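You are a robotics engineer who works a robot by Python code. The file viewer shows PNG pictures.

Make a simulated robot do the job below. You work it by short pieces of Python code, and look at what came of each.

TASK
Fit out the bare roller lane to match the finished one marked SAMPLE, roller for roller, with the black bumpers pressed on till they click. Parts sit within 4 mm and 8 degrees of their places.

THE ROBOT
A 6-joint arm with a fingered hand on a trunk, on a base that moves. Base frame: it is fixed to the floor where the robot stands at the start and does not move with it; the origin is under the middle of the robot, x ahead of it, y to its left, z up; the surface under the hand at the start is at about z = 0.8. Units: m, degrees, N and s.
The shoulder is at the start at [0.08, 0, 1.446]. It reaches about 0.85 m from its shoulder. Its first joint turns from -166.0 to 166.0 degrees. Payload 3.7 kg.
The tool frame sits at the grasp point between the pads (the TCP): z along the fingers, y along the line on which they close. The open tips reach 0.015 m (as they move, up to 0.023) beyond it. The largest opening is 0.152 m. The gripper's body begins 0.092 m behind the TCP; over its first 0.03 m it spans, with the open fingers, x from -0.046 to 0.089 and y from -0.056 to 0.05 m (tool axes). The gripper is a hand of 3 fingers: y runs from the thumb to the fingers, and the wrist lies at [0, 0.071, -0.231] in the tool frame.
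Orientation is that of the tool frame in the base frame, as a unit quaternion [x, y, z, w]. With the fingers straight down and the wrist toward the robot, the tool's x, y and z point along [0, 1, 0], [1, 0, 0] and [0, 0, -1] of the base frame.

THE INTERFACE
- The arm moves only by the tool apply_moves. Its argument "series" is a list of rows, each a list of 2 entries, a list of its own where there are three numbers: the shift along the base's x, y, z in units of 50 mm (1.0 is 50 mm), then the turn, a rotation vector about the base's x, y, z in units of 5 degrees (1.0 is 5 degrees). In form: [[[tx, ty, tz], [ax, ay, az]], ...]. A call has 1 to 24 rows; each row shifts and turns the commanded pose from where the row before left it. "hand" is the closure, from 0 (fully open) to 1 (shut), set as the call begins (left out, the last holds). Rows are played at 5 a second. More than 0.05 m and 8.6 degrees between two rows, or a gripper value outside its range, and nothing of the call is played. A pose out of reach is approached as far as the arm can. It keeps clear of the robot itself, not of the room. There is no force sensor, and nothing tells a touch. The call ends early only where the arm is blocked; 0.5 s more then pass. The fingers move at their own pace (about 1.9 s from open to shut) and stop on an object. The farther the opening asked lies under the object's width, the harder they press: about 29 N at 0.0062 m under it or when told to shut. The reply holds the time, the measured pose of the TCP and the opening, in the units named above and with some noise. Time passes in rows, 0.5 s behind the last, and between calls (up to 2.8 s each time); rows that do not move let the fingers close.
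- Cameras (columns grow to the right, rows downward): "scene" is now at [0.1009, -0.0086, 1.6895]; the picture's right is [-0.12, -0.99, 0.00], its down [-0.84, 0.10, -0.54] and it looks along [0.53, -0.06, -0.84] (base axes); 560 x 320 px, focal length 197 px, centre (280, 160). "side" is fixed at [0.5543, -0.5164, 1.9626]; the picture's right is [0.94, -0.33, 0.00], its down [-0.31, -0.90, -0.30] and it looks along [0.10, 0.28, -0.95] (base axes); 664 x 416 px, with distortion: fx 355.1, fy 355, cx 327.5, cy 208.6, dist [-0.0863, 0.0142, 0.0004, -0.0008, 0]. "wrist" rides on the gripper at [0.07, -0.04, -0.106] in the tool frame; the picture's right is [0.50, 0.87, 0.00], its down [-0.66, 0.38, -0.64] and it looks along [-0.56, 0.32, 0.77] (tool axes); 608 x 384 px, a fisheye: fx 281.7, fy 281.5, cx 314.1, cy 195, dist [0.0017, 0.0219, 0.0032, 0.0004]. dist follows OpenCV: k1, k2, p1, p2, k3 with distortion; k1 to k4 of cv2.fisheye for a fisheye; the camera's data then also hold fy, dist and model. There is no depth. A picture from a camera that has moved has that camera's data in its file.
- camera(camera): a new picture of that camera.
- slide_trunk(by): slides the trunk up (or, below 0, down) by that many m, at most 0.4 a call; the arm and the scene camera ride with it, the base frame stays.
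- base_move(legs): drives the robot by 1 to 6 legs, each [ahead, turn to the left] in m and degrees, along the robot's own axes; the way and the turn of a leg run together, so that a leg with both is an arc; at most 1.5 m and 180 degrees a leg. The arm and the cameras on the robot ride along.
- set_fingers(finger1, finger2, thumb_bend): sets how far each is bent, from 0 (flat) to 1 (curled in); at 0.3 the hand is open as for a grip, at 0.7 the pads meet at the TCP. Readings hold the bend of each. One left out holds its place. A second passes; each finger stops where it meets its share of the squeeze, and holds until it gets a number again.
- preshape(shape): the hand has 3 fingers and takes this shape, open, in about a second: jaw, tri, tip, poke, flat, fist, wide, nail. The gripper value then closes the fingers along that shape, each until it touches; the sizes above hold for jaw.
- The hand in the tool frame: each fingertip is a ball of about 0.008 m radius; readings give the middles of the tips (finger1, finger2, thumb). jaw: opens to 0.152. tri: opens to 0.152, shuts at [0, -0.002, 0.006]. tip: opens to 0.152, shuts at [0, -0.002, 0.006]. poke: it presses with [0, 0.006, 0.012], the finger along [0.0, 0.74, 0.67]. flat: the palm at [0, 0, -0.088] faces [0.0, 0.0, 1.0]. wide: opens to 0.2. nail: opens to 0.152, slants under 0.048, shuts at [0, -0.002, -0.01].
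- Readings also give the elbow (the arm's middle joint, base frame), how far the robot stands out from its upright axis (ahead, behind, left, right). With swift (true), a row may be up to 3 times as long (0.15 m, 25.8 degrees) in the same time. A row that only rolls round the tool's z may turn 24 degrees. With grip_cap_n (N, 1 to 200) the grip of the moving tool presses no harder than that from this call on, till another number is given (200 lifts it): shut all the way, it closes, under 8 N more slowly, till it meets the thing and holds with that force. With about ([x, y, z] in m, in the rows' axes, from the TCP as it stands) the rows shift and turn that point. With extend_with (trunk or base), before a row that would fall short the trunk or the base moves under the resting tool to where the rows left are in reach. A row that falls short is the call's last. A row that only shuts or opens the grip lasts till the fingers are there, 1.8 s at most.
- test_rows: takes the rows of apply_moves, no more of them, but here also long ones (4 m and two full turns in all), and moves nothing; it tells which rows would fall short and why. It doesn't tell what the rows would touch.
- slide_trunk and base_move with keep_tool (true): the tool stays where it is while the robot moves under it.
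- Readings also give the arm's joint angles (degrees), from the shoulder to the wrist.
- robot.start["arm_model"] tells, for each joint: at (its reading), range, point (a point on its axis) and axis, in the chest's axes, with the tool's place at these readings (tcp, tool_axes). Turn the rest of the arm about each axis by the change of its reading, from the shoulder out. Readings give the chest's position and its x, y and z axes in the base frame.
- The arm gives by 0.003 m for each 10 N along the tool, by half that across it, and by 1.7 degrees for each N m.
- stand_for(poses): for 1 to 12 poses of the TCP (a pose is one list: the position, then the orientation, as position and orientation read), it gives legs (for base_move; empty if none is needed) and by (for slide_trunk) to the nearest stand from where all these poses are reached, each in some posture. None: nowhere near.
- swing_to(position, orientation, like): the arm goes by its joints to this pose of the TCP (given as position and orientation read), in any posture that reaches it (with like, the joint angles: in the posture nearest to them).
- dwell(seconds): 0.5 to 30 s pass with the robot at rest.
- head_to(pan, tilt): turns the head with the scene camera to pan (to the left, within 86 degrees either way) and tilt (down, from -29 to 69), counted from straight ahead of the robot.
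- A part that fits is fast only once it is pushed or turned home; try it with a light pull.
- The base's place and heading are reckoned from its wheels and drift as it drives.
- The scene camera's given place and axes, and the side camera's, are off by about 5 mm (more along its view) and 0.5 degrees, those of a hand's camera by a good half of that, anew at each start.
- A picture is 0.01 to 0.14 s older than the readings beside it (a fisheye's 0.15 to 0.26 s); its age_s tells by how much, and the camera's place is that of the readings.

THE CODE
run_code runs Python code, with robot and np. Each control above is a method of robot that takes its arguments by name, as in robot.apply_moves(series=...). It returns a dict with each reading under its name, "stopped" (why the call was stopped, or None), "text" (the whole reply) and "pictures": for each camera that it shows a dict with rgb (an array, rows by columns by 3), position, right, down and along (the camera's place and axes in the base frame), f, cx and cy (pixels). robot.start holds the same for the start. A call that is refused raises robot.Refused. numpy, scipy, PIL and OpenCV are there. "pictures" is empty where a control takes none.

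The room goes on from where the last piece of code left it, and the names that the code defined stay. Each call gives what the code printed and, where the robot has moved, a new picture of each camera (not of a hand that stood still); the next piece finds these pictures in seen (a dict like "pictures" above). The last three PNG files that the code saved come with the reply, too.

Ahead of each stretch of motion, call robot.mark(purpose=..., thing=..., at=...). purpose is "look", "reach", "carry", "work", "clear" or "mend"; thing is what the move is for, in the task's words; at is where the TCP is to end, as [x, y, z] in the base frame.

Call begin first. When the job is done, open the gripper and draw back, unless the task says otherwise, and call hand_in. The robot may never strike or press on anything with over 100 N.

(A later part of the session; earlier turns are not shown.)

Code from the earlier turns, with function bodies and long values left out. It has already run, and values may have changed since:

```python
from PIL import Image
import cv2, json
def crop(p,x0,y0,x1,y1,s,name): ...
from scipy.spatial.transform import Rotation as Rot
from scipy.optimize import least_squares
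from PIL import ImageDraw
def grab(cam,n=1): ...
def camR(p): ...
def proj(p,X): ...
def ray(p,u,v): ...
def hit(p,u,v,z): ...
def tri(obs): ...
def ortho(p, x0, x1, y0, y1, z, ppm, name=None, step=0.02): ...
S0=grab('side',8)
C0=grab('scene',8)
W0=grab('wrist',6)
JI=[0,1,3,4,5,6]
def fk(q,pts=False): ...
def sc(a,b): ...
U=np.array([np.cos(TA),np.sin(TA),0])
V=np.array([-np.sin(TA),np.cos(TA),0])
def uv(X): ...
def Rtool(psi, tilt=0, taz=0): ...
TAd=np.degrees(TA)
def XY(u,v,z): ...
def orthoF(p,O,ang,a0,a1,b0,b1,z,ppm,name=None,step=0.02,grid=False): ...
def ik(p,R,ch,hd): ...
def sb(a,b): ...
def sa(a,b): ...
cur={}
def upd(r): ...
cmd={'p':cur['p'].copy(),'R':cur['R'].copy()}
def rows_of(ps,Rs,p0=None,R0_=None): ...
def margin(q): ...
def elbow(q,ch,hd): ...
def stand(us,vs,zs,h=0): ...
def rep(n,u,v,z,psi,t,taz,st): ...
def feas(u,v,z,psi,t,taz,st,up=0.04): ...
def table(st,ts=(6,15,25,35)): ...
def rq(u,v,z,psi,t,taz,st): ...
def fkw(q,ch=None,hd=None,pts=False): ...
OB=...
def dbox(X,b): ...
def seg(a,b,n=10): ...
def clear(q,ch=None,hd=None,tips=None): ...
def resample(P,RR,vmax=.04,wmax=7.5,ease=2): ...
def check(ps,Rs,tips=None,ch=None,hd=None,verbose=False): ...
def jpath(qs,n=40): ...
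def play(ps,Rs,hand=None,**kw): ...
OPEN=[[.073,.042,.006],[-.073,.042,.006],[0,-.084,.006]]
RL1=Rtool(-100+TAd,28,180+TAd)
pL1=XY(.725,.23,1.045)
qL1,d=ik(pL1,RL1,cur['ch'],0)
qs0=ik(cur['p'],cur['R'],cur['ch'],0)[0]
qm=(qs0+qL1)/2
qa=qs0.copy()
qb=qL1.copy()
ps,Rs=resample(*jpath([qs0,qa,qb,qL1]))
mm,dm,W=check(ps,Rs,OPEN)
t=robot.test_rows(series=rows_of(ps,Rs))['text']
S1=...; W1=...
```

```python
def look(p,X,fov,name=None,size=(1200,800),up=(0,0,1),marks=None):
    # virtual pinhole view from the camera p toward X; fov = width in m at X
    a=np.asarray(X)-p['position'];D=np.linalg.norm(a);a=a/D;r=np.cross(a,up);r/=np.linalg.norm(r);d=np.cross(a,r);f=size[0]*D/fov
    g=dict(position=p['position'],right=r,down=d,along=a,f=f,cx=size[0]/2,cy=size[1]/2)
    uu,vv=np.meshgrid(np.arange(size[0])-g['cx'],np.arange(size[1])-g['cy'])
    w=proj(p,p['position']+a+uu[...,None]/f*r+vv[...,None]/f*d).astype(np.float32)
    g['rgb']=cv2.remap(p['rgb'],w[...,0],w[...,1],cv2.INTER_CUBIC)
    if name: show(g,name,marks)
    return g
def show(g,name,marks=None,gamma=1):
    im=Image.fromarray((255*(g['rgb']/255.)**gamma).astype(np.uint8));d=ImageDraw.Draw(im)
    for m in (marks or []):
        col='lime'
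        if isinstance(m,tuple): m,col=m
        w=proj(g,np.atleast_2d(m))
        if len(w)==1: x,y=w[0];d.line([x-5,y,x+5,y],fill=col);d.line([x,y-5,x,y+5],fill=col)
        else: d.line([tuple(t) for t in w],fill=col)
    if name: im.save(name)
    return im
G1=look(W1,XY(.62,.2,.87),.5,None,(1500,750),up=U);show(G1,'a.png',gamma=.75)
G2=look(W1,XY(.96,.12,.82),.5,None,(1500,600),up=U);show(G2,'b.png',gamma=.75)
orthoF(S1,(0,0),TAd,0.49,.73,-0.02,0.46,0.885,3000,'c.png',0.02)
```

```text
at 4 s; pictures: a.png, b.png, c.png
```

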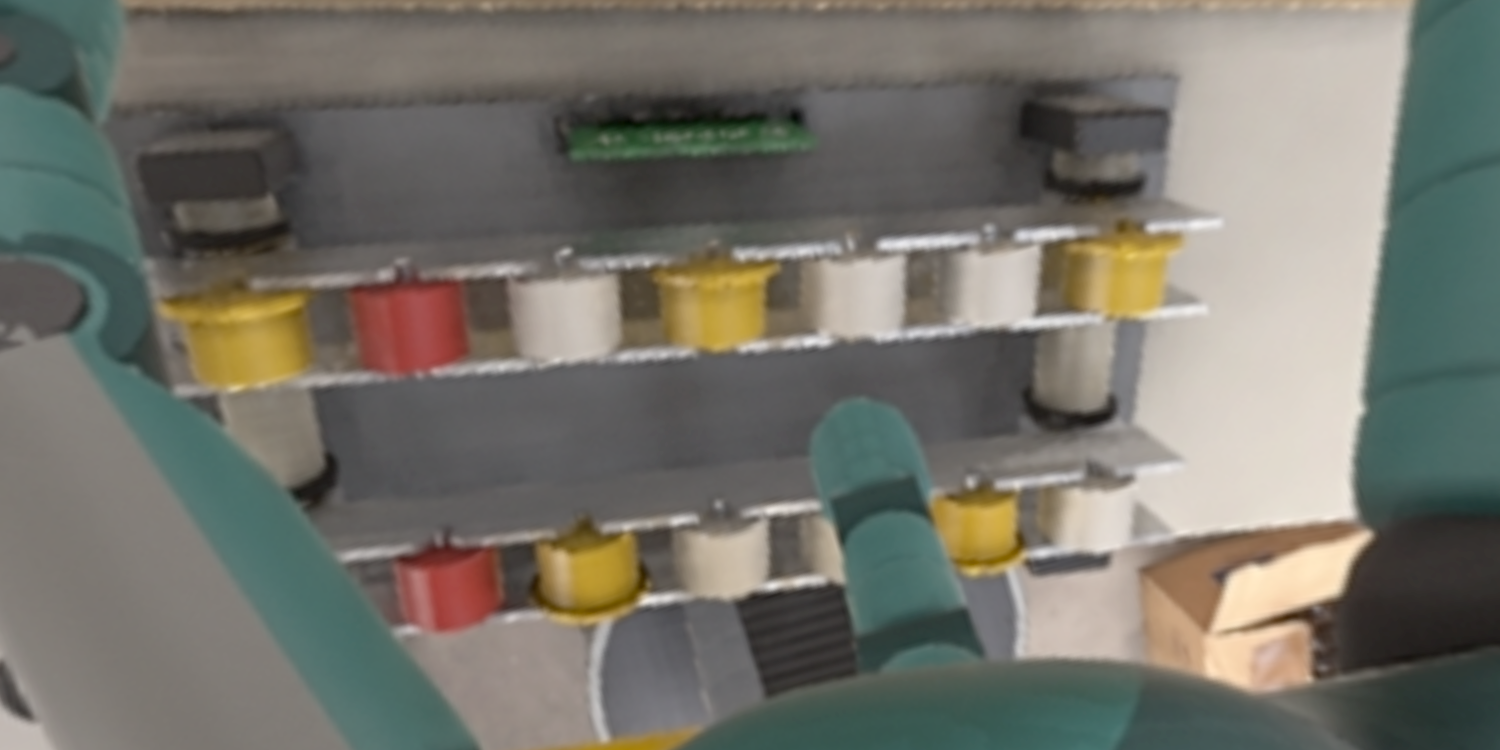

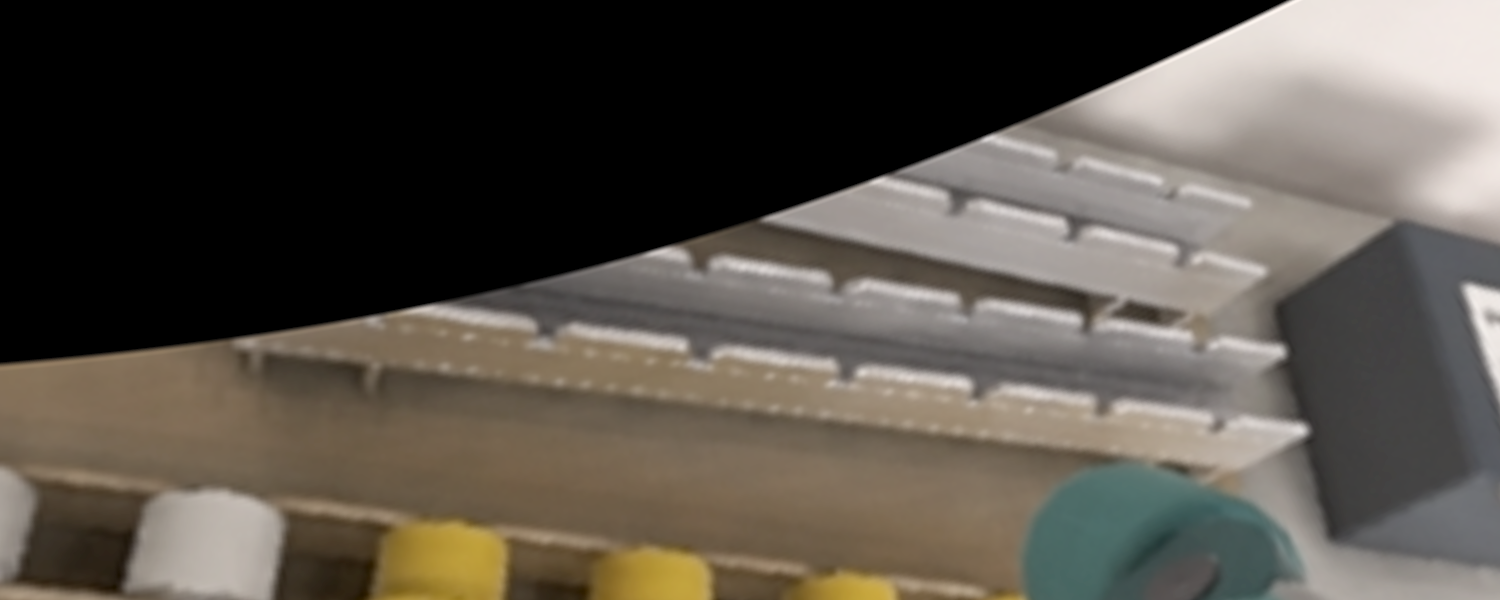

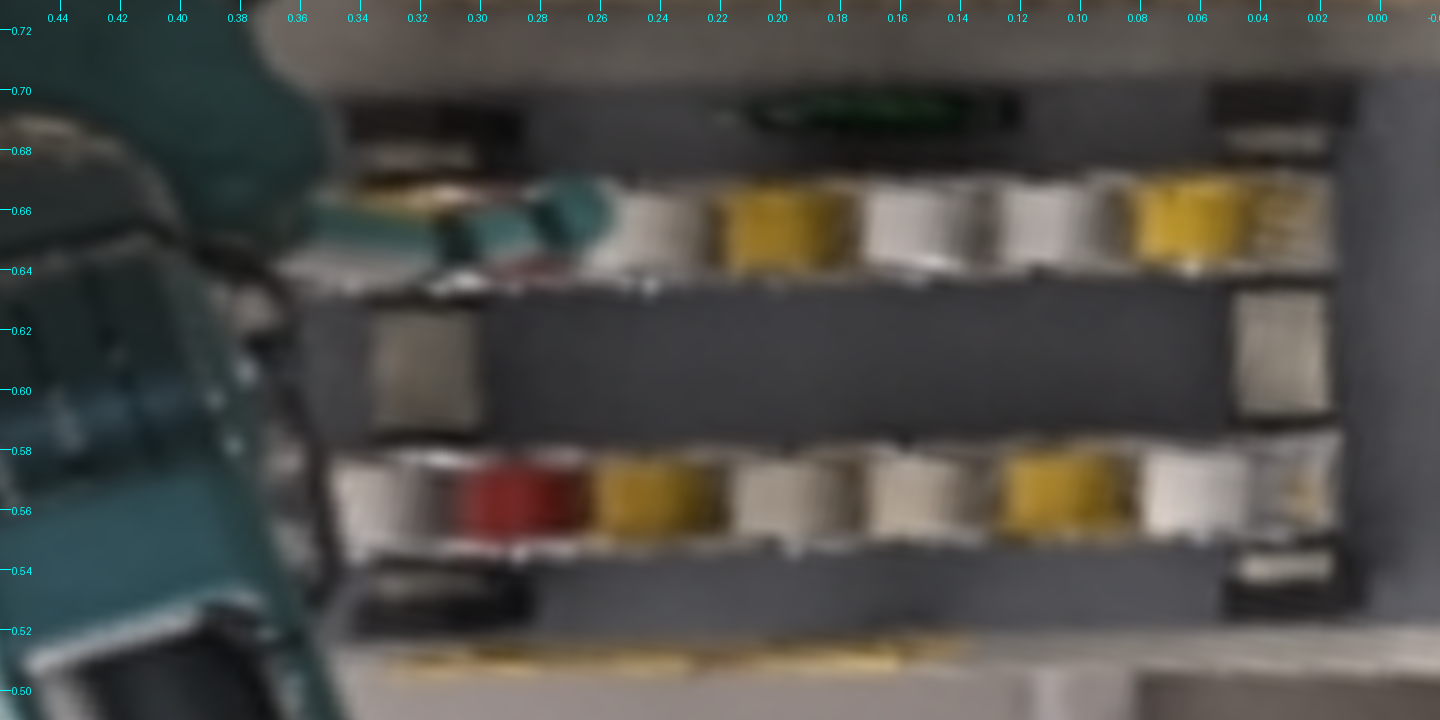

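```python
def sphere_outline(p,C,r,n=40):
    a=C-p['position'];D=np.linalg.norm(a);a=a/D;e1=np.cross(a,[0.1,0.2,1]);e1/=np.linalg.norm(e1);e2=np.cross(a,e1)
    t=np.linspace(0,2*np.pi,n)[:,None];k=r*np.sqrt(1-(r/D)**2)
    return C-a*r*r/D+k*(np.cos(t)*e1+np.sin(t)*e2)
# nominal mount
def toolcam(p,P,R):
    g=dict(p);g['position']=R.T@(p['position']-P)
    for k in('right','down','along'): g[k]=R.T@p[k]
    return g
r=robot.camera(camera='wrist');print(r.keys())
tc=toolcam(robot.start['pictures']['wrist'],np.array(robot.start['position']),Rot.from_quat(robot.start['orientation']).as_matrix())
print({k:np.round(tc[k],4) for k in('position','right','down','along')})
rs=[robot.camera(camera='wrist') for i in range(5)]
for r in rs: print(r.get('position'),r.get('orientation'),r['pictures']['wrist']['position'],r['pictures']['wrist']['along'],r.get('fingertips'))
tc['rgb']=W0['rgb']
tips0=np.array([[.0734,.0421,.006],[-.0734,.0421,.006],[0,-.0838,.006]])
ims=[]
for T in tips0:
    g=look(tc,T,.06,None,(500,600),up=(0,0,1));ims.append(np.array(show(g,None,[sphere_outline(tc,T,.008),T])))
Image.fromarray(np.hstack(ims)).save('a.png')
```

```text
dict_keys(['stopped', 'text', 'taken', 'pictures'])
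{'position': array([ 0.0701, -0.0401, -0.106 ]), 'right': array([ 0.5026,  0.8645, -0.0013]), 'down': array([-0.6602,  0.3829, -0.6462]), 'along': array([-0.5581,  0.3257,  0.7632])}
None None [0.7746 0.128  1.1735] [-0.2154 -0.1905 -0.9577] None
None None [0.7746 0.128  1.1735] [-0.2154 -0.1905 -0.9577] None
None None [0.7746 0.128  1.1735] [-0.2154 -0.1905 -0.9577] None
None None [0.7746 0.128  1.1735] [-0.2154 -0.1905 -0.9577] None
None None [0.7746 0.128  1.1735] [-0.2154 -0.1905 -0.9577] None
at 4 s; pictures: a.png
```

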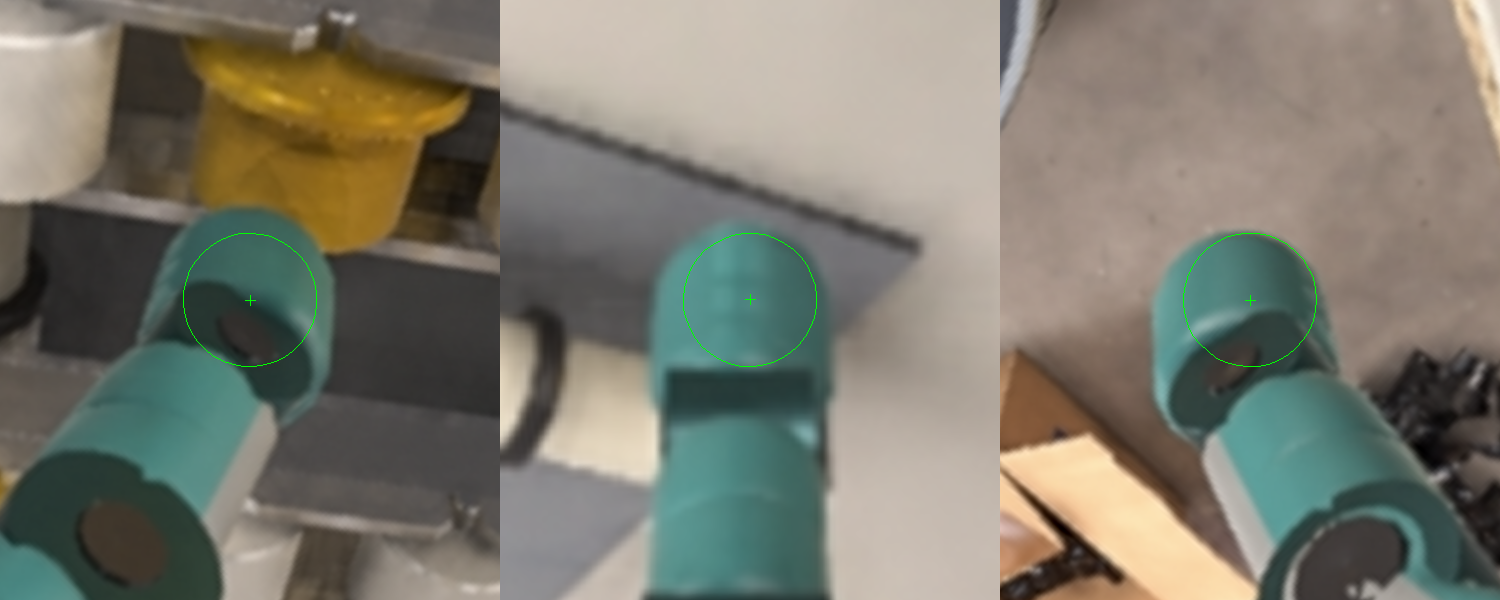

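```python
A0=look(W0,XY(.60,.075,.865),.19,None,(1400,1000),up=U);show(A0,'a.png',gamma=.8)
A1=look(W1,XY(.62,.075,.865),.19,None,(1400,1000),up=U);show(A1,'b.png',gamma=.8)
```

```text
at 4 s; pictures: a.png, b.png
```

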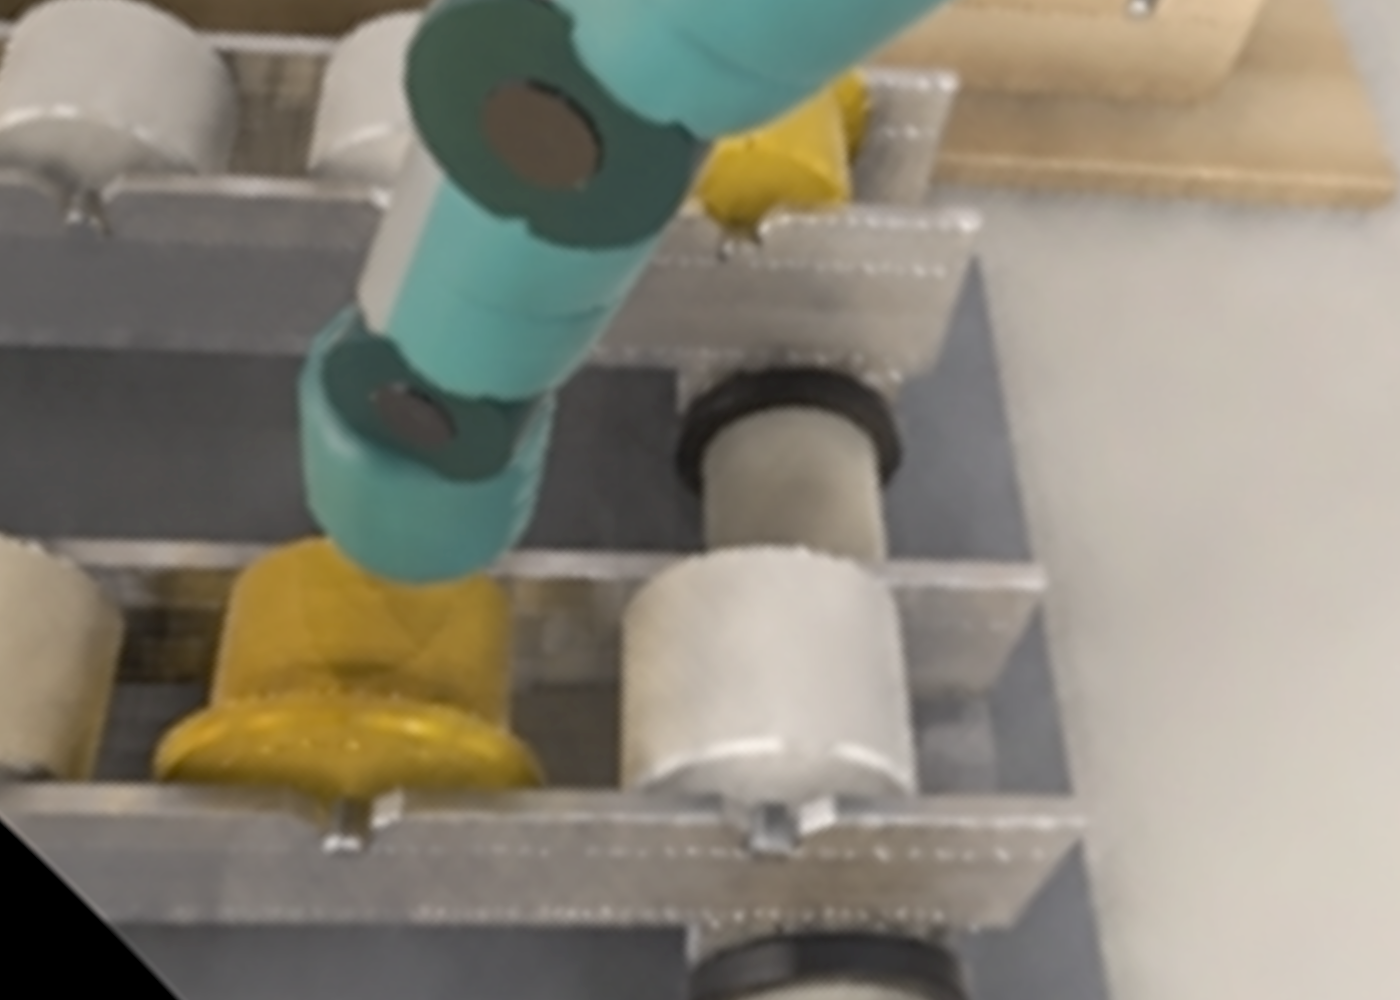

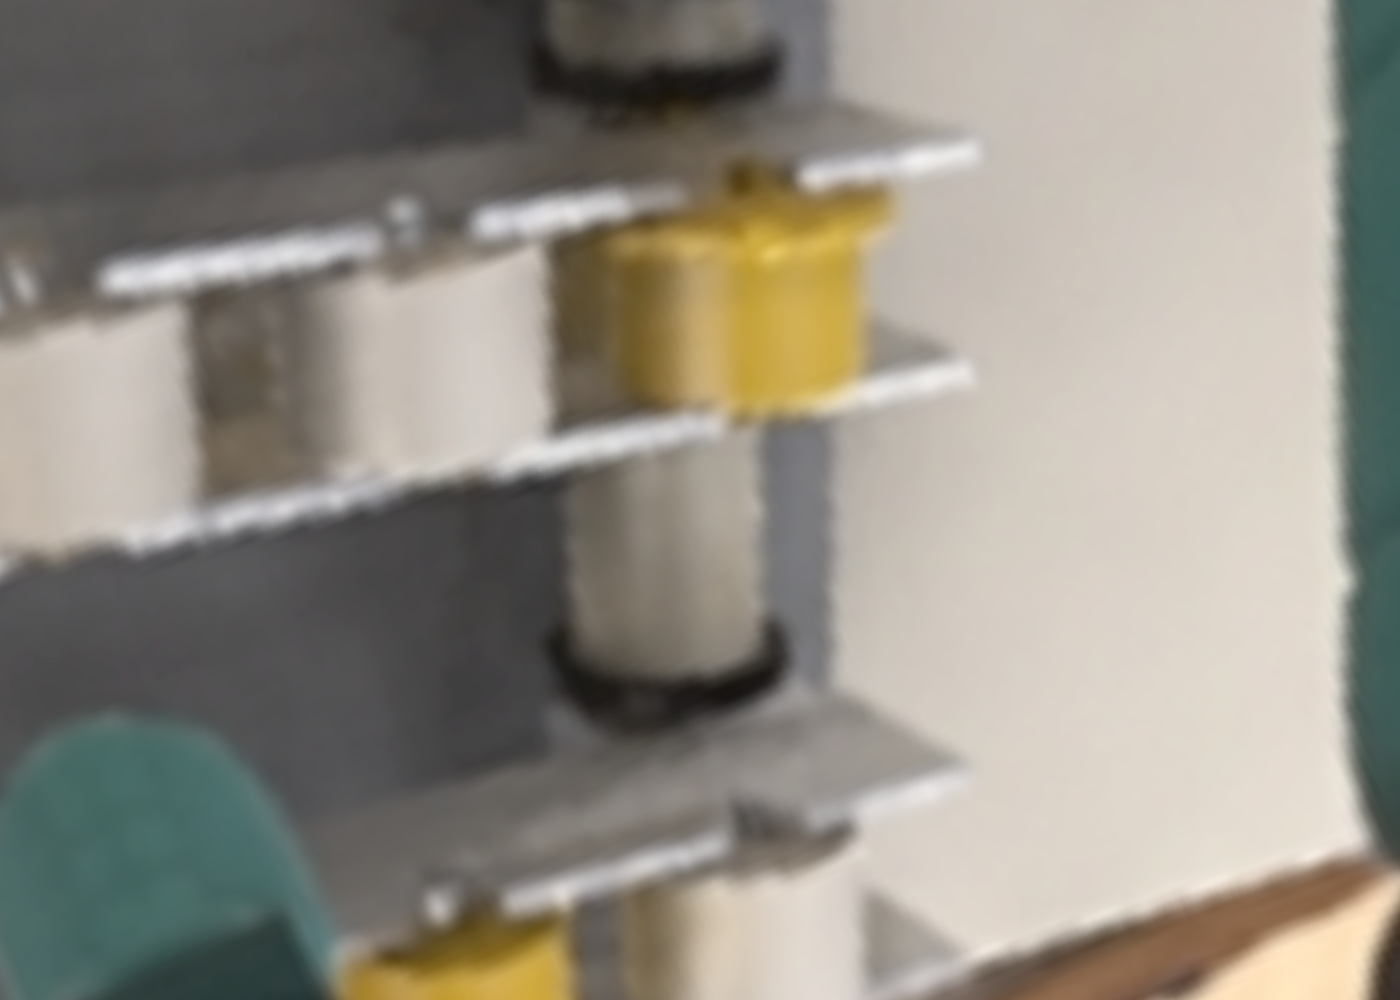

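```python
def back(g,p,u,v): return proj(p,g['position']+ray(g,u,v))
MP=np.array([.07,-.04,-.106]);MR=np.array([tc['right'],tc['down'],tc['along']]);MR=camR(tc)
MR=np.array([[.5,.8660254,0],[-.66,.381,-.6453],[-.5588,.3226,.7639]]);u_,s_,v_=np.linalg.svd(MR);MR=u_@v_
def corr(p,m):
    # m: shift (camera axes) and turn of the hand camera
    g=dict(p);C=camR(p);g['position']=p['position']+C.T@m[:3];C2=Rot.from_rotvec(m[3:6]).as_matrix()@C
    g['right'],g['down'],g['along']=C2;return g
TC=dict(tc,position=MP,right=MR[0],down=MR[1],along=MR[2])
b0=lambda a,b:(0,*back(A0,W0,a,b));b1=lambda a,b:(1,*back(A1,W1,a,b))
w0=lambda a,b:(0,270+a/4-.5,b/4-.5);w1=lambda a,b:(1,a/2.5-.5,b/2.5-.5)
PTS={'FF':[b0(957,82),b1(980,152)],'FN':[b0(978,220),b1(974,374)],'NF':[b0(1046,578),b1(968,770)],'NN':[b0(1083,810),b1(965,965)],
 'tw199':[w0(1262,545),w1(772,317)],'tw142':[w0(1108,676),w1(877,351)],'ty199':[w0(1297,696),w1(820,177)],'ty142':[w0(1160,808),w1(925,213)],'tw-03':[w0(630,1026),w1(1140,452)]}
VIEWS=[W0,W1]
SYM=[((119.5,165.8),(497.6,166.6)),((137.7,108.8),(480.2,107.6))]
def BA(PTS,VIEWS,extra=None):
    names=list(PTS);X0=np.array([tri([(VIEWS[i],a,b) for i,a,b in PTS[n]])[0] for n in names]);nv=len(VIEWS)
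    mir=np.eye(3)-2*np.outer(MR[0],MR[0])
    S0_=np.array([MP+ray(TC,*s[0])*.1 for s in SYM])
    def f(x):
        m=x[:6];dv=x[6:6+6*nv].reshape(-1,6);S=x[6+6*nv:6+6*nv+6].reshape(-1,3);X=x[12+6*nv:].reshape(-1,3);res=[m[:3]/.002,m[3:]/np.radians(.3)]
        res+=[dv[:,:3].ravel()/.0005,dv[:,3:].ravel()/np.radians(.12)]
        cams=[corr(corr(v,d),m) for v,d in zip(VIEWS,dv)];t=corr(TC,m)
        for n,P_ in zip(names,X):
            for i,a,b in PTS[n]: res.append((proj(cams[i],P_)-[a,b])/.7)
        for s,P_ in zip(SYM,S): res+=[(proj(t,P_)-s[0])/.5,(proj(t,mir@P_)-s[1])/.5,(P_-S0_[SYM.index(s)])/.02]
        res.append([(proj(t,tips0[1])[0]-311.3)/.5])
        if extra: res+=extra(m,dict(zip(names,X)),cams)
        return np.concatenate(res)
    r=least_squares(f,np.concatenate([np.zeros(6+6*nv),S0_.ravel(),X0.ravel()]),x_scale=1e-3)
    cov=np.linalg.pinv(r.jac.T@r.jac);sd=np.sqrt(np.diag(cov))
    print('cost',round(2*r.cost,1),'m',(r.x[:3]*1e3).round(2),np.degrees(r.x[3:6]).round(2),'sd',(sd[:3]*1e3).round(2),np.degrees(sd[3:6]).round(2))
    return r.x[:6],dict(zip(names,r.x[12+6*nv:].reshape(-1,3)))
MC,XP=BA(PTS,VIEWS)
def uv4(X): return np.round([X@U,X@V,X[2]],4)
for n in XP: print(n,uv4(XP[n]))
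A0c=look(corr(W0,MC),XY(.60,.075,.865),.19,None,(1400,1000),up=U)
def a0(a,b): return back(A0,W0,a,b)
W0c=corr(W0,MC);W1c=corr(W1,MC)
def hitplane(p,u,v,P,n):
    d=ray(p,u,v);return p['position']+d*((P-p['position'])@n)/(d@n)
nn=XP['NN']-U*.0015
for nm,pt in dict(botend=(1012,922),topend=(1083,822),tabL=(688,928),tabLlow=(690,985),notchL=(735,822),notchR=(830,822),pin=(772,840),pin6=(345,842)).items(): print(nm,uv4(hitplane(W0c,*a0(*pt),nn,U)))
```

```text
cost 11.8 m [ 2.04 -2.16 -1.22] [0.12 0.16 0.16] sd [0.59 1.45 1.84] [0.24 0.2  0.09]
FF [0.6694 0.0392 0.8808]
FN [0.639  0.0393 0.8813]
NF [0.5796 0.0371 0.8804]
NN [0.5492 0.0376 0.882 ]
tw199 [0.7591 0.2098 0.8316]
tw142 [0.7601 0.1524 0.8304]
ty199 [0.8333 0.2093 0.8316]
ty142 [0.8361 0.1517 0.8302]
tw-03 [ 0.7589 -0.0224  0.8333]
botend [0.5477 0.0369 0.85  ]
topend [0.5477 0.0378 0.8825]
tabL [0.5477 0.0773 0.8442]
tabLlow [0.5477 0.0751 0.8198]
notchL [0.5477 0.075  0.8793]
notchR [0.5477 0.0649 0.8802]
pin [0.5477 0.0704 0.8745]
pin6 [0.5477 0.1174 0.8698]
at 4 s; pictures: none, as the robot has not moved
```

```python
Z=np.array([0,0,1.])
def circle(C,ax,r,n=48):
    ax=ax/np.linalg.norm(ax);e1=np.cross(ax,Z if abs(ax[2])<.9 else U);e1/=np.linalg.norm(e1);e2=np.cross(e1,ax);t=np.linspace(0,2*np.pi,n)[:,None]
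    return C+r*(np.cos(t)*e1+np.sin(t)*e2)
def cyl(p,C,ax,r,w,col='lime'):
    ax=ax/np.linalg.norm(ax);d=p['position']-C;d=d-ax*(d@ax);D=np.linalg.norm(d);d/=D;e=np.cross(ax,d);c=r/D;s=np.sqrt(1-c*c)
    out=[circle(C+ax*w/2,ax,r),circle(C-ax*w/2,ax,r)]+[seg(C+r*(c*d+k*s*e)-ax*w/2,C+r*(c*d+k*s*e)+ax*w/2,6) for k in(1,-1)]
    return [(o,col) for o in out]
RD=dict(R=.017,W=.0245,PR=.002,PL=.039,FR=.0215,FW=.004)
def roller(p,C,ax,fl=0,col='lime'):
    o=cyl(p,C,ax,RD['R'],RD['W'],col)+[(circle(C+k*ax*RD['PL']/2,ax,RD['PR'],16),col) for k in(1,-1)]
    if fl: o+=cyl(p,C+fl*ax*(RD['W']-RD['FW'])/2,ax,RD['FR'],RD['FW'],col)[:2]
    return o
RL=dict(L=.334,Wo=.0334,t=.003,H=.031,pitch=.045,nd=.007)
def rail(C,a,n=None,col='red',notch=True):
    # C: middle of the top plane, a: along, n: across
    n=np.cross(a,Z) if n is None else n;n=n/np.linalg.norm(n);up=np.cross(n,a);up=up*np.sign(up[2]);o=[];L=RL['L']/2
    for k in(1,-1):
        c=C+k*n*RL['Wo']/2
        o+=[seg(c-a*L,c+a*L,20),seg(c-a*L-up*RL['H'],c+a*L-up*RL['H'],20)]+[seg(c+e*a*L,c+e*a*L-up*RL['H'],3) for e in(1,-1)]
        if notch:
            for i in range(-3,4):
                m=c+a*i*RL['pitch'];o.append(np.array([m-a*.0055,m-a*.0025-up*.003,m-a*.0025-up*(RL['nd']+.002),m+a*.0025-up*(RL['nd']+.002),m+a*.0025-up*.003,m+a*.0055]))
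    return [(x,col) for x in o]
# sample: pins seen in W1 on the far wall of the far rail
for i,(a,b) in enumerate([(403,266),(567,253),(715,247),(853,238),(990,233),(1126,226)]):
    print(i,uv4(hit(W1c,*back(G1,W1,a,b),.874)))
print('left end?',uv4(hit(W1c,*back(G1,W1,150,290),.881)))
sa_=np.radians(TAd+90+0.9);SA=np.array([np.cos(sa_),np.sin(sa_),0]);SN=np.cross(SA,Z)
def sample_marks(p):
    m=[]
    for c0,cols in((XY(.6542,.0392,.881),'YWWYWRY'),(XY(.5644,.0375,.881),'WYWWYRW')):
        C=c0+SA*RL['L']/2;m+=rail(C,SA)
        for i,c in enumerate(cols): m+=roller(p,C+SA*(i-3)*RL['pitch']-Z*RL['nd'],SN,(c=='Y')*(1 if cols[0]=='Y' else -1))
    return m
show(look(W0c,XY(.575,.09,.875),.13,None,(1400,900),up=U),'a.png',sample_marks(W0c),.8)
show(look(W1c,XY(.63,.2,.875),.42,None,(1600,600),up=U),'b.png',sample_marks(W1c),.8)
```

```text
0 [0.6653 0.3048 0.874 ]
1 [0.667  0.2567 0.874 ]
2 [0.6668 0.2112 0.874 ]
3 [0.6678 0.1666 0.874 ]
4 [0.6675 0.1201 0.874 ]
5 [0.6678 0.0716 0.874 ]
left end? [0.6635 0.3719 0.881 ]
at 4 s; pictures: a.png, b.png
```

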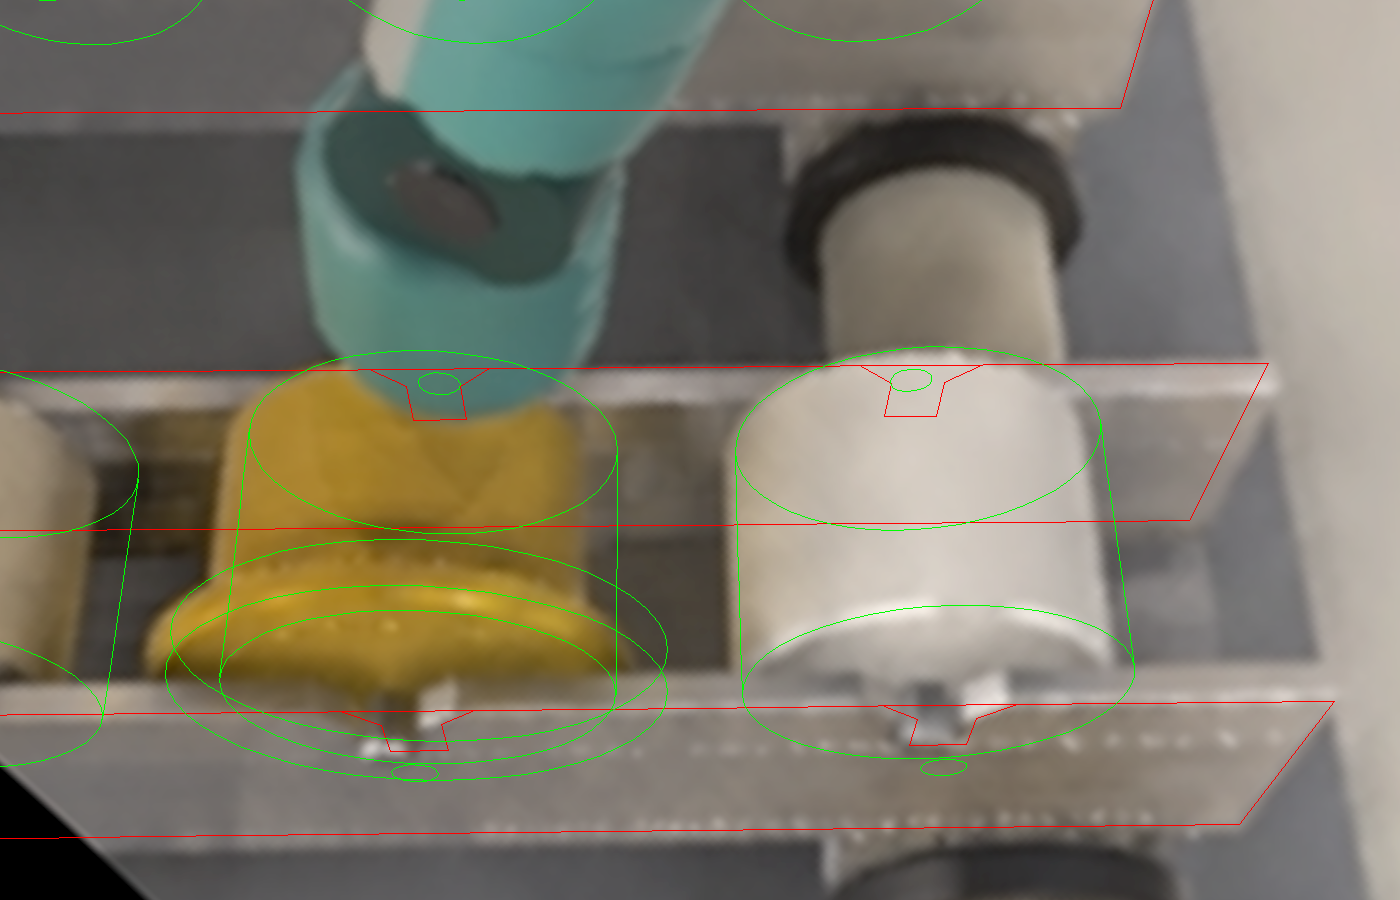

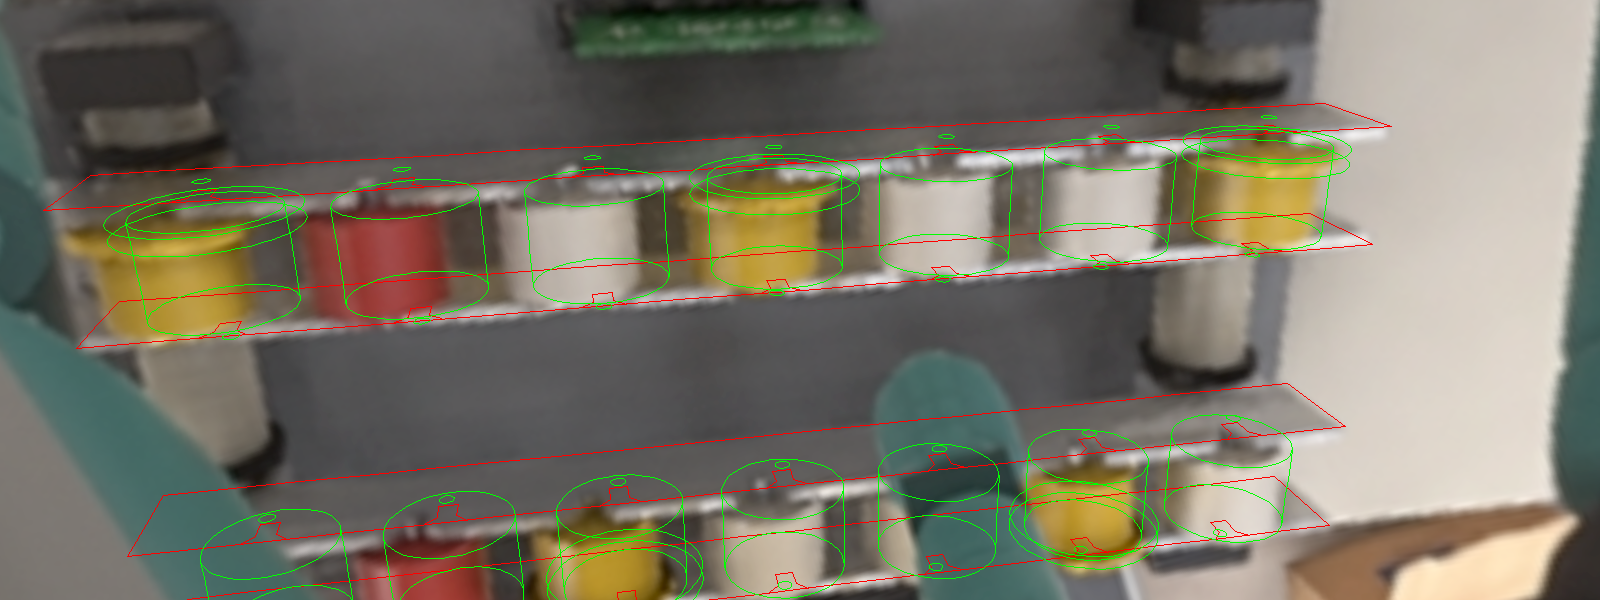

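```python
g2=lambda a,b:back(G2,W1,a,b)
for z in(.84,.85):
    print(z,'near rail near wall',[uv4(hit(W1c,*g2(*p),z))[:2] for p in[(1308,428),(1218,419),(1103,400),(976,384),(846,366),(701,346),(546,323)]])
    print(z,'near rail far wall',[uv4(hit(W1c,*g2(*p),z))[:2] for p in[(1286,350),(1200,338),(1087,319),(969,300),(839,279),(699,257)]])
    print(z,'far rail',[uv4(hit(W1c,*g2(*p),z))[:2] for p in[(1267,270),(1185,252),(1076,227),(958,200),(1251,201),(1171,183),(1066,159)]])
def rq2(n,u,v,z,psi,t,taz,st):
    q,d=ik(XY(u,v,z),Rtool(psi+TAd,t,taz+TAd),*st)
    print(n,'%.3f '%d+('-' if q is None else str(q.round()[JI].astype(int).tolist())),'' if q is None else {k:(round(v[0],3),v[1]) for k,v in clear(q,*st).items() if k in('upper','fore')})
for us,vs in((.29,.17),):
  for zs in (1.17,1.2,1.24):
    st=stand(us,vs,zs);print('vs',vs,'zs',zs)
    for t in(16,20): rq2('  far rail %d'%t,1.004,.105,.835,182,t,182,st);rq2('    lane',.697,-.33,.868,193.7,t,193.7,st)
    for t in(3,8):rq2('  near rail %d'%t,.934,.105,.835,184,t,184,st);rq2('    lane',.607,-.35,.868,192.7,t,192.7,st)
```

```text
0.84 near rail near wall [array([ 0.9414, -0.0892]), array([ 0.9382, -0.0488]), array([ 0.9373, -0.001 ]), array([0.9345, 0.0484]), array([0.9324, 0.0953]), array([0.9302, 0.1437]), array([0.9286, 0.1915])]
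0.84 near rail far wall [array([ 0.9729, -0.0871]), array([ 0.9703, -0.0476]), array([9.684e-01, 9.000e-04]), array([0.9662, 0.0482]), array([0.964 , 0.0966]), array([0.9616, 0.1451])]
0.84 far rail [array([ 1.0077, -0.0866]), array([ 1.0072, -0.0482]), array([ 1.0071e+00, -1.0000e-04]), array([1.007 , 0.0489]), array([ 1.0398, -0.0864]), array([ 1.0388, -0.0478]), array([1.0377, 0.    ])]
0.85 near rail near wall [array([ 0.9355, -0.0788]), array([ 0.9324, -0.0397]), array([0.9315, 0.0067]), array([0.9288, 0.0547]), array([0.9268, 0.1001]), array([0.9247, 0.1471]), array([0.9231, 0.1934])]
0.85 near rail far wall [array([ 0.966 , -0.0768]), array([ 0.9635, -0.0385]), array([0.9617, 0.0085]), array([0.9596, 0.0544]), array([0.9575, 0.1014]), array([0.9551, 0.1484])]
0.85 far rail [array([ 0.9998, -0.0764]), array([ 0.9994, -0.0391]), array([0.9993, 0.0076]), array([0.9991, 0.0551]), array([ 1.031 , -0.0761]), array([ 1.03  , -0.0387]), array([1.0289, 0.0077])]
vs 0.17 zs 1.17
  far rail 16 0.602 [7, 65, 29, 12, -39, 166] {'upper': (0.044, 'ssign'), 'fore': (0.061, 'ssign')}
    lane 0.608 - 
  far rail 20 0.591 [7, 58, 40, 12, -40, 166] {'upper': (0.012, 'ssign'), 'fore': (0.026, 'ssign')}
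    lane 0.607 [64, 72, 17, 60, -78, 96] {'upper': (0.159, 'lane'), 'fore': (0.109, 'lane')}
  near rail 3 0.576 [7, 57, 50, 8, -66, 168] {'upper': (0.005, 'ssign'), 'fore': (0.02, 'ssign')}
    lane 0.593 [66, 66, 39, 42, -93, 108] {'upper': (0.135, 'lane'), 'fore': (0.135, 'lane')}
  near rail 8 0.559 [8, 52, 60, 9, -65, 168] {'upper': (-0.021, 'ssign'), 'fore': (-0.008, 'ssign')}
    lane 0.590 [68, 64, 41, 47, -93, 107] {'upper': (0.134, 'lane'), 'fore': (0.132, 'lane')}
vs 0.17 zs 1.2
  far rail 16 0.609 - 
    lane 0.614 - 
  far rail 20 0.599 [7, 59, 33, 14, -33, 163] {'upper': (0.042, 'ssign'), 'fore': (0.052, 'ssign')}
    lane 0.613 - 
  near rail 3 0.583 [7, 56, 46, 9, -60, 167] {'upper': (0.025, 'ssign'), 'fore': (0.035, 'ssign')}
    lane 0.597 [66, 65, 34, 42, -89, 104] {'upper': (0.156, 'lane'), 'fore': (0.142, 'lane')}
  near rail 8 0.566 [8, 51, 56, 10, -60, 167] {'upper': (-0.007, 'ssign'), 'fore': (0.003, 'ssign')}
    lane 0.595 [68, 63, 36, 47, -90, 103] {'upper': (0.154, 'lane'), 'fore': (0.136, 'lane')}
vs 0.17 zs 1.24
  far rail 16 0.621 - 
    lane 0.624 - 
  far rail 20 0.611 - 
    lane 0.623 - 
  near rail 3 0.594 [7, 56, 38, 10, -52, 166] {'upper': (0.059, 'ssign'), 'fore': (0.069, 'ssign')}
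    lane 0.606 [66, 67, 22, 43, -81, 97] {'upper': (0.199, 'lane'), 'fore': (0.143, 'lane')}
  near rail 8 0.578 [8, 50, 49, 11, -52, 165] {'upper': (0.022, 'ssign'), 'fore': (0.032, 'ssign')}
    lane 0.604 [68, 65, 25, 48, -83, 96] {'upper': (0.194, 'lane'), 'fore': (0.136, 'lane')}
at 4 s; pictures: none, as the robot has not moved
```

```python
X,e=tri([(S0,205,62),(C0,165,193)]);print('sill',uv(X),e)
def drive_pts(legs,n=6):
    x,y,h=cur['r']['robot x, y, heading'];out=[]
    for a,t in legs:
        for i in range(n*10):
            hm=np.radians(h+t/(20*n));x+=a/(10*n)*np.cos(hm);y+=a/(10*n)*np.sin(hm);h+=t/(10*n)
            if i%10==9: out.append((x,y,h))
    return out
legs=[[.1285,45],[.1285,-45]]
ok=True
for x,y,h in drive_pts(legs,3):
    q,d=ik(cur['p'],cur['R'],np.array([x,y,cur['ch'][2]]),h);print(uv(np.array([x,y,0])),round(h),q.round()[JI],round(d,3));ok&=margin(q)>3
if ok and uv(X)[1]>.36:
    robot.mark(purpose='reach',thing='rail',at=cur['p'].tolist())
    r=upd(robot.base_move(legs=legs,keep_tool=True));print(r['text'])
```

```text
sill [0.365 0.443 1.015] [array([ 0. , -0.2]), array([0.2, 0.1])]
[0.04  0.014 0.   ] 15 [ 12.  39.  66.  34. -67. 100.] 0.545
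[0.076 0.037 0.   ] 30 [ 31.  33.  78.  35. -74. 100.] 0.515
[0.105 0.069 0.   ] 45 [ 51.  30.  84.  38. -79.  98.] 0.498
[0.134 0.1   0.   ] 30 [ 38.  23.  97.  38. -84. 100.] 0.457
[0.171 0.123 0.   ] 15 [ 24.  15. 108.  39. -88. 102.] 0.415
[0.211 0.135 0.   ] 0 [  8.   8. 118.  38. -89. 105.] 0.375
time: 18.0
position: [0.753, 0.0999, 1.0443]
orientation: [0.956, -0.168, 0.24, 0.0]
opening: 0.1519
shape: jaw
bend: [0.3, 0.3, 0.3]
fingertips: [[0.0734, 0.0419, 0.0054], [-0.0733, 0.0423, 0.0065], [0.0004, -0.0836, 0.0057]]
joint angles: [7.3, 8.5, 0.0, 118.4, 37.7, -89.4, 105.0]
elbow: [0.394, 0.0803, 1.1131]
trunk travel left (down, up): [-0.806, 0.034]
robot x, y, heading: [0.2315, 0.0929, 0.2]
stands out: [0.586, 0.268, 0.304, 0.304]
chest position: [0.2329, 0.093, 1.4459]
chest axes: [[1.0, -0.002, -0.0002], [0.002, 1.0, 0.0], [0.0002, 0.0, 1.0]]
head pan, tilt: [-6.8, 57.5]
at 18 s; pictures: scene, wrist, side
```

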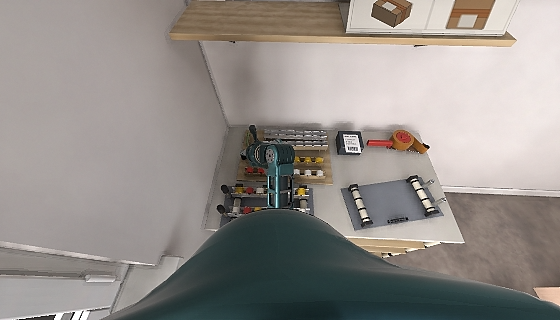

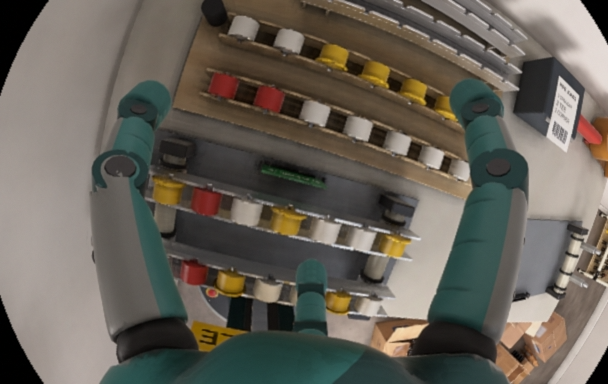

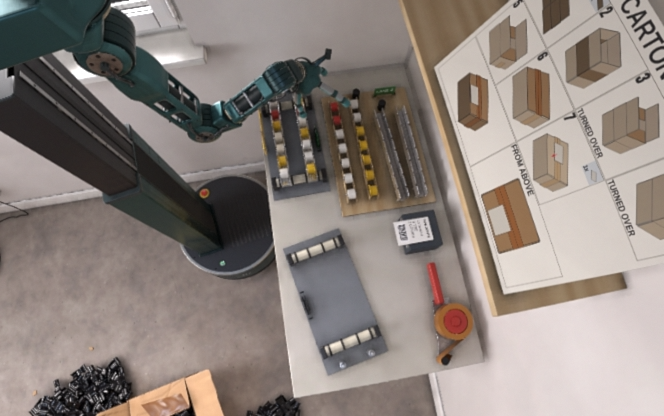

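```python
def wrist(n=4): return corr(grab('wrist',n),MC)
W2=wrist()
def match(pa,pb,Xs,win=9,srch=12):
    ga=cv2.cvtColor(pa['rgb'],cv2.COLOR_RGB2GRAY);gb=cv2.cvtColor(pb['rgb'],cv2.COLOR_RGB2GRAY)
    a=proj(pa,Xs).astype(np.float32);b=proj(pb,Xs).astype(np.float32)
    b2,st,er=cv2.calcOpticalFlowPyrLK(ga,gb,a.reshape(-1,1,2),b.reshape(-1,1,2).copy(),winSize=(15,15),maxLevel=1,flags=cv2.OPTFLOW_USE_INITIAL_FLOW)
    return b2.reshape(-1,2)
def planar(x,X,c=np.array([.75,-.1,0])): return Rot.from_euler('z',x[2]).apply(X-c)+c+np.array([x[0],x[1],x[3] if len(x)>3 else 0])
Xs=np.array([XY(.775,.325-.058*i,.84) for i in range(6)]+[XY(.85,.325-.058*i,.84) for i in range(5)]+[XY(.652,.305-.0465*i,.885) for i in range(6)]+[XY(.56,.305-.0465*i,.885) for i in(0,1,5)]+[XY(.735,-.48,.85),XY(.65,-.5,.85),XY(.94,-.17,.9)])
b=match(W1c,W2,Xs)
r=least_squares(lambda x:(proj(W2,planar(x,Xs))-b).ravel(),np.zeros(3),loss='soft_l1',f_scale=.5,x_scale=1e-3)
D1=r.x;print('drift',(D1[:2]*1e3).round(1),np.degrees(D1[2]).round(2),'res',np.abs(r.fun).mean().round(2))
cmd['p']=cur['p'].copy();cmd['R']=cur['R'].copy()
def sync(k=.6):
    cmd['p']=cmd['p']+k*(cur['p']-cmd['p']);cmd['R']=Rot.from_rotvec(k*Rot.from_matrix(cur['R']@cmd['R'].T).as_rotvec()).as_matrix()@cmd['R']
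def bez(P,RR,n=40):
    from math import comb
    t=np.linspace(0,1,n);m=len(P)-1;B=np.array([comb(m,i)*t**i*(1-t)**(m-i) for i in range(m+1)]).T
    def dc(Rs,t):
        Rs=[Rot.from_matrix(r) for r in Rs]
        while len(Rs)>1: Rs=[Rot.from_rotvec(t*(b*a.inv()).as_rotvec())*a for a,b in zip(Rs,Rs[1:])]
        return Rs[0].as_matrix()
    return list(B@np.array(P)),[dc(RR,x) for x in t]
def RT(psi,t=0,taz=180): return Rtool(psi+TAd,t,taz+TAd)
pM=XY(.90,.11,1.02);RM=RT(187,12,180)
ps,Rs=resample(*bez([cmd['p'],pM],[cmd['R'],RM]));check(ps,Rs,OPEN)
for zs in(1.446,1.35,1.3,1.22):
    ch=cur['ch'].copy();ch[2]=zs;check([pM],[RM],OPEN,ch=ch)
```

```text
drift [ 4.  -7.5] -0.17 res 0.82
rows 12 margin 6.5 dmax 0.538 jump 7 {'upper': (0.118, 'ssign'), 'fore': (0.052, 'shelf'), 'wrist': (0.043, 'shelf'), 'cam': (0.082, 'shelf'), 'tips': (0.088, 'sample')} end q [ 15.  37.  69.  10. -55. 165.]
rows 1 margin 6.6 dmax 0.538 jump 0 {'upper': (0.163, 'ssign'), 'fore': (0.052, 'shelf'), 'wrist': (0.043, 'shelf'), 'cam': (0.102, 'shelf'), 'tips': (0.097, 'wall')} end q [ 15.  37.  69.  10. -55. 165.]
rows 1 margin 3.4 dmax 0.507 jump 0 {'upper': (0.089, 'ssign'), 'fore': (0.052, 'shelf'), 'wrist': (0.043, 'shelf'), 'cam': (0.102, 'shelf'), 'tips': (0.097, 'wall')} end q [ 15.  42.  81.   9. -71. 169.]
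rows 1 margin 2.2 dmax 0.498 jump 0 {'upper': (0.061, 'ssign'), 'fore': (0.052, 'shelf'), 'wrist': (0.043, 'shelf'), 'cam': (0.102, 'shelf'), 'tips': (0.097, 'wall')} end q [ 15.  46.  84.   9. -79. 170.]
rows 1 margin 0.7 dmax 0.493 jump 0 {'upper': (0.036, 'ssign'), 'fore': (0.046, 'ssign'), 'wrist': (0.043, 'shelf'), 'cam': (0.102, 'shelf'), 'tips': (0.097, 'wall')} end q [ 15.  55.  86.   8. -89. 171.]
at 18 s; pictures: none, as the robot has not moved
```

```python
pM=XY(.925,.10,.99);RM=RT(191,8,180)
ps,Rs=resample(*bez([cmd['p'],XY(.87,.13,1.03),pM],[cmd['R'],RT(225,20,180),RM]));mm,dm,W=check(ps,Rs,OPEN)
ch=cur['ch'].copy();ch[2]=1.225;m2,d2,W_=check([pM],[RM],OPEN,ch=ch)
FT=[]
if mm>3 and m2>3 and min(v[0] for v in W.values())>.02 and min(v[0] for v in W_.values())>.02:
    robot.mark(purpose='reach',thing='rail',at=pM.tolist())
    r=play(ps,Rs,hand=.4);FT.append((.4,r['opening'],r['bend'],r['fingertips']));print(FT[-1])
    W3=wrist()
    r=upd(robot.slide_trunk(by=1.225-cur['ch'][2],keep_tool=True));print(r['text'])
    W4=wrist();crop(W4,0,0,608,384,2.5,'a.png')
```

```text
rows 12 margin 16.4 dmax 0.585 jump 9 {'upper': (0.118, 'ssign'), 'fore': (0.031, 'shelf'), 'wrist': (0.031, 'shelf'), 'cam': (0.082, 'shelf'), 'tips': (0.072, 'wall')} end q [ 16.  47.  45.  16. -46. 156.]
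rows 1 margin 6.5 dmax 0.535 jump 0 {'upper': (0.059, 'ssign'), 'fore': (0.031, 'shelf'), 'wrist': (0.031, 'shelf'), 'cam': (0.1, 'wall'), 'tips': (0.072, 'wall')} end q [ 16.  58.  70.  12. -82. 165.]
t 20.9 err [ 0.9 -0.1  1.2] [-0.19  0.09  0.12] q [ 15.8  47.1  44.   16.2 -45.5 155.7] chest [0.2326 0.093  1.4459] bend [0.46, 0.46, 0.46] open 0.0911
(0.4, 0.0911, [0.46, 0.46, 0.46], [[0.0455, 0.0274, 0.0052], [-0.0464, 0.0267, 0.0063], [-0.0003, -0.0544, 0.0062]])
time: 24.6
position: [0.9296, -0.0583, 0.9915]
orientation: [0.713, -0.698, 0.058, -0.04]
opening: 0.0911
shape: jaw
bend: [0.46, 0.46, 0.46]
fingertips: [[0.0455, 0.0274, 0.0052], [-0.0464, 0.0267, 0.0063], [-0.0003, -0.0544, 0.0062]]
joint angles: [15.8, 58.1, 0.0, 69.9, 11.7, -81.4, 165.4]
elbow: [0.6087, 0.0079, 1.074]
trunk travel left (down, up): [-0.585, 0.255]
robot x, y, heading: [0.2315, 0.0929, 0.2]
stands out: [0.774, 0.268, 0.304, 0.304]
chest position: [0.2323, 0.0932, 1.2271]
chest axes: [[1.0, -0.0014, 0.0], [0.0014, 1.0, 0.0001], [0.0, -0.0001, 1.0]]
head pan, tilt: [-6.8, 57.5]
at 25 s; pictures: scene, wrist, side, a.png
```

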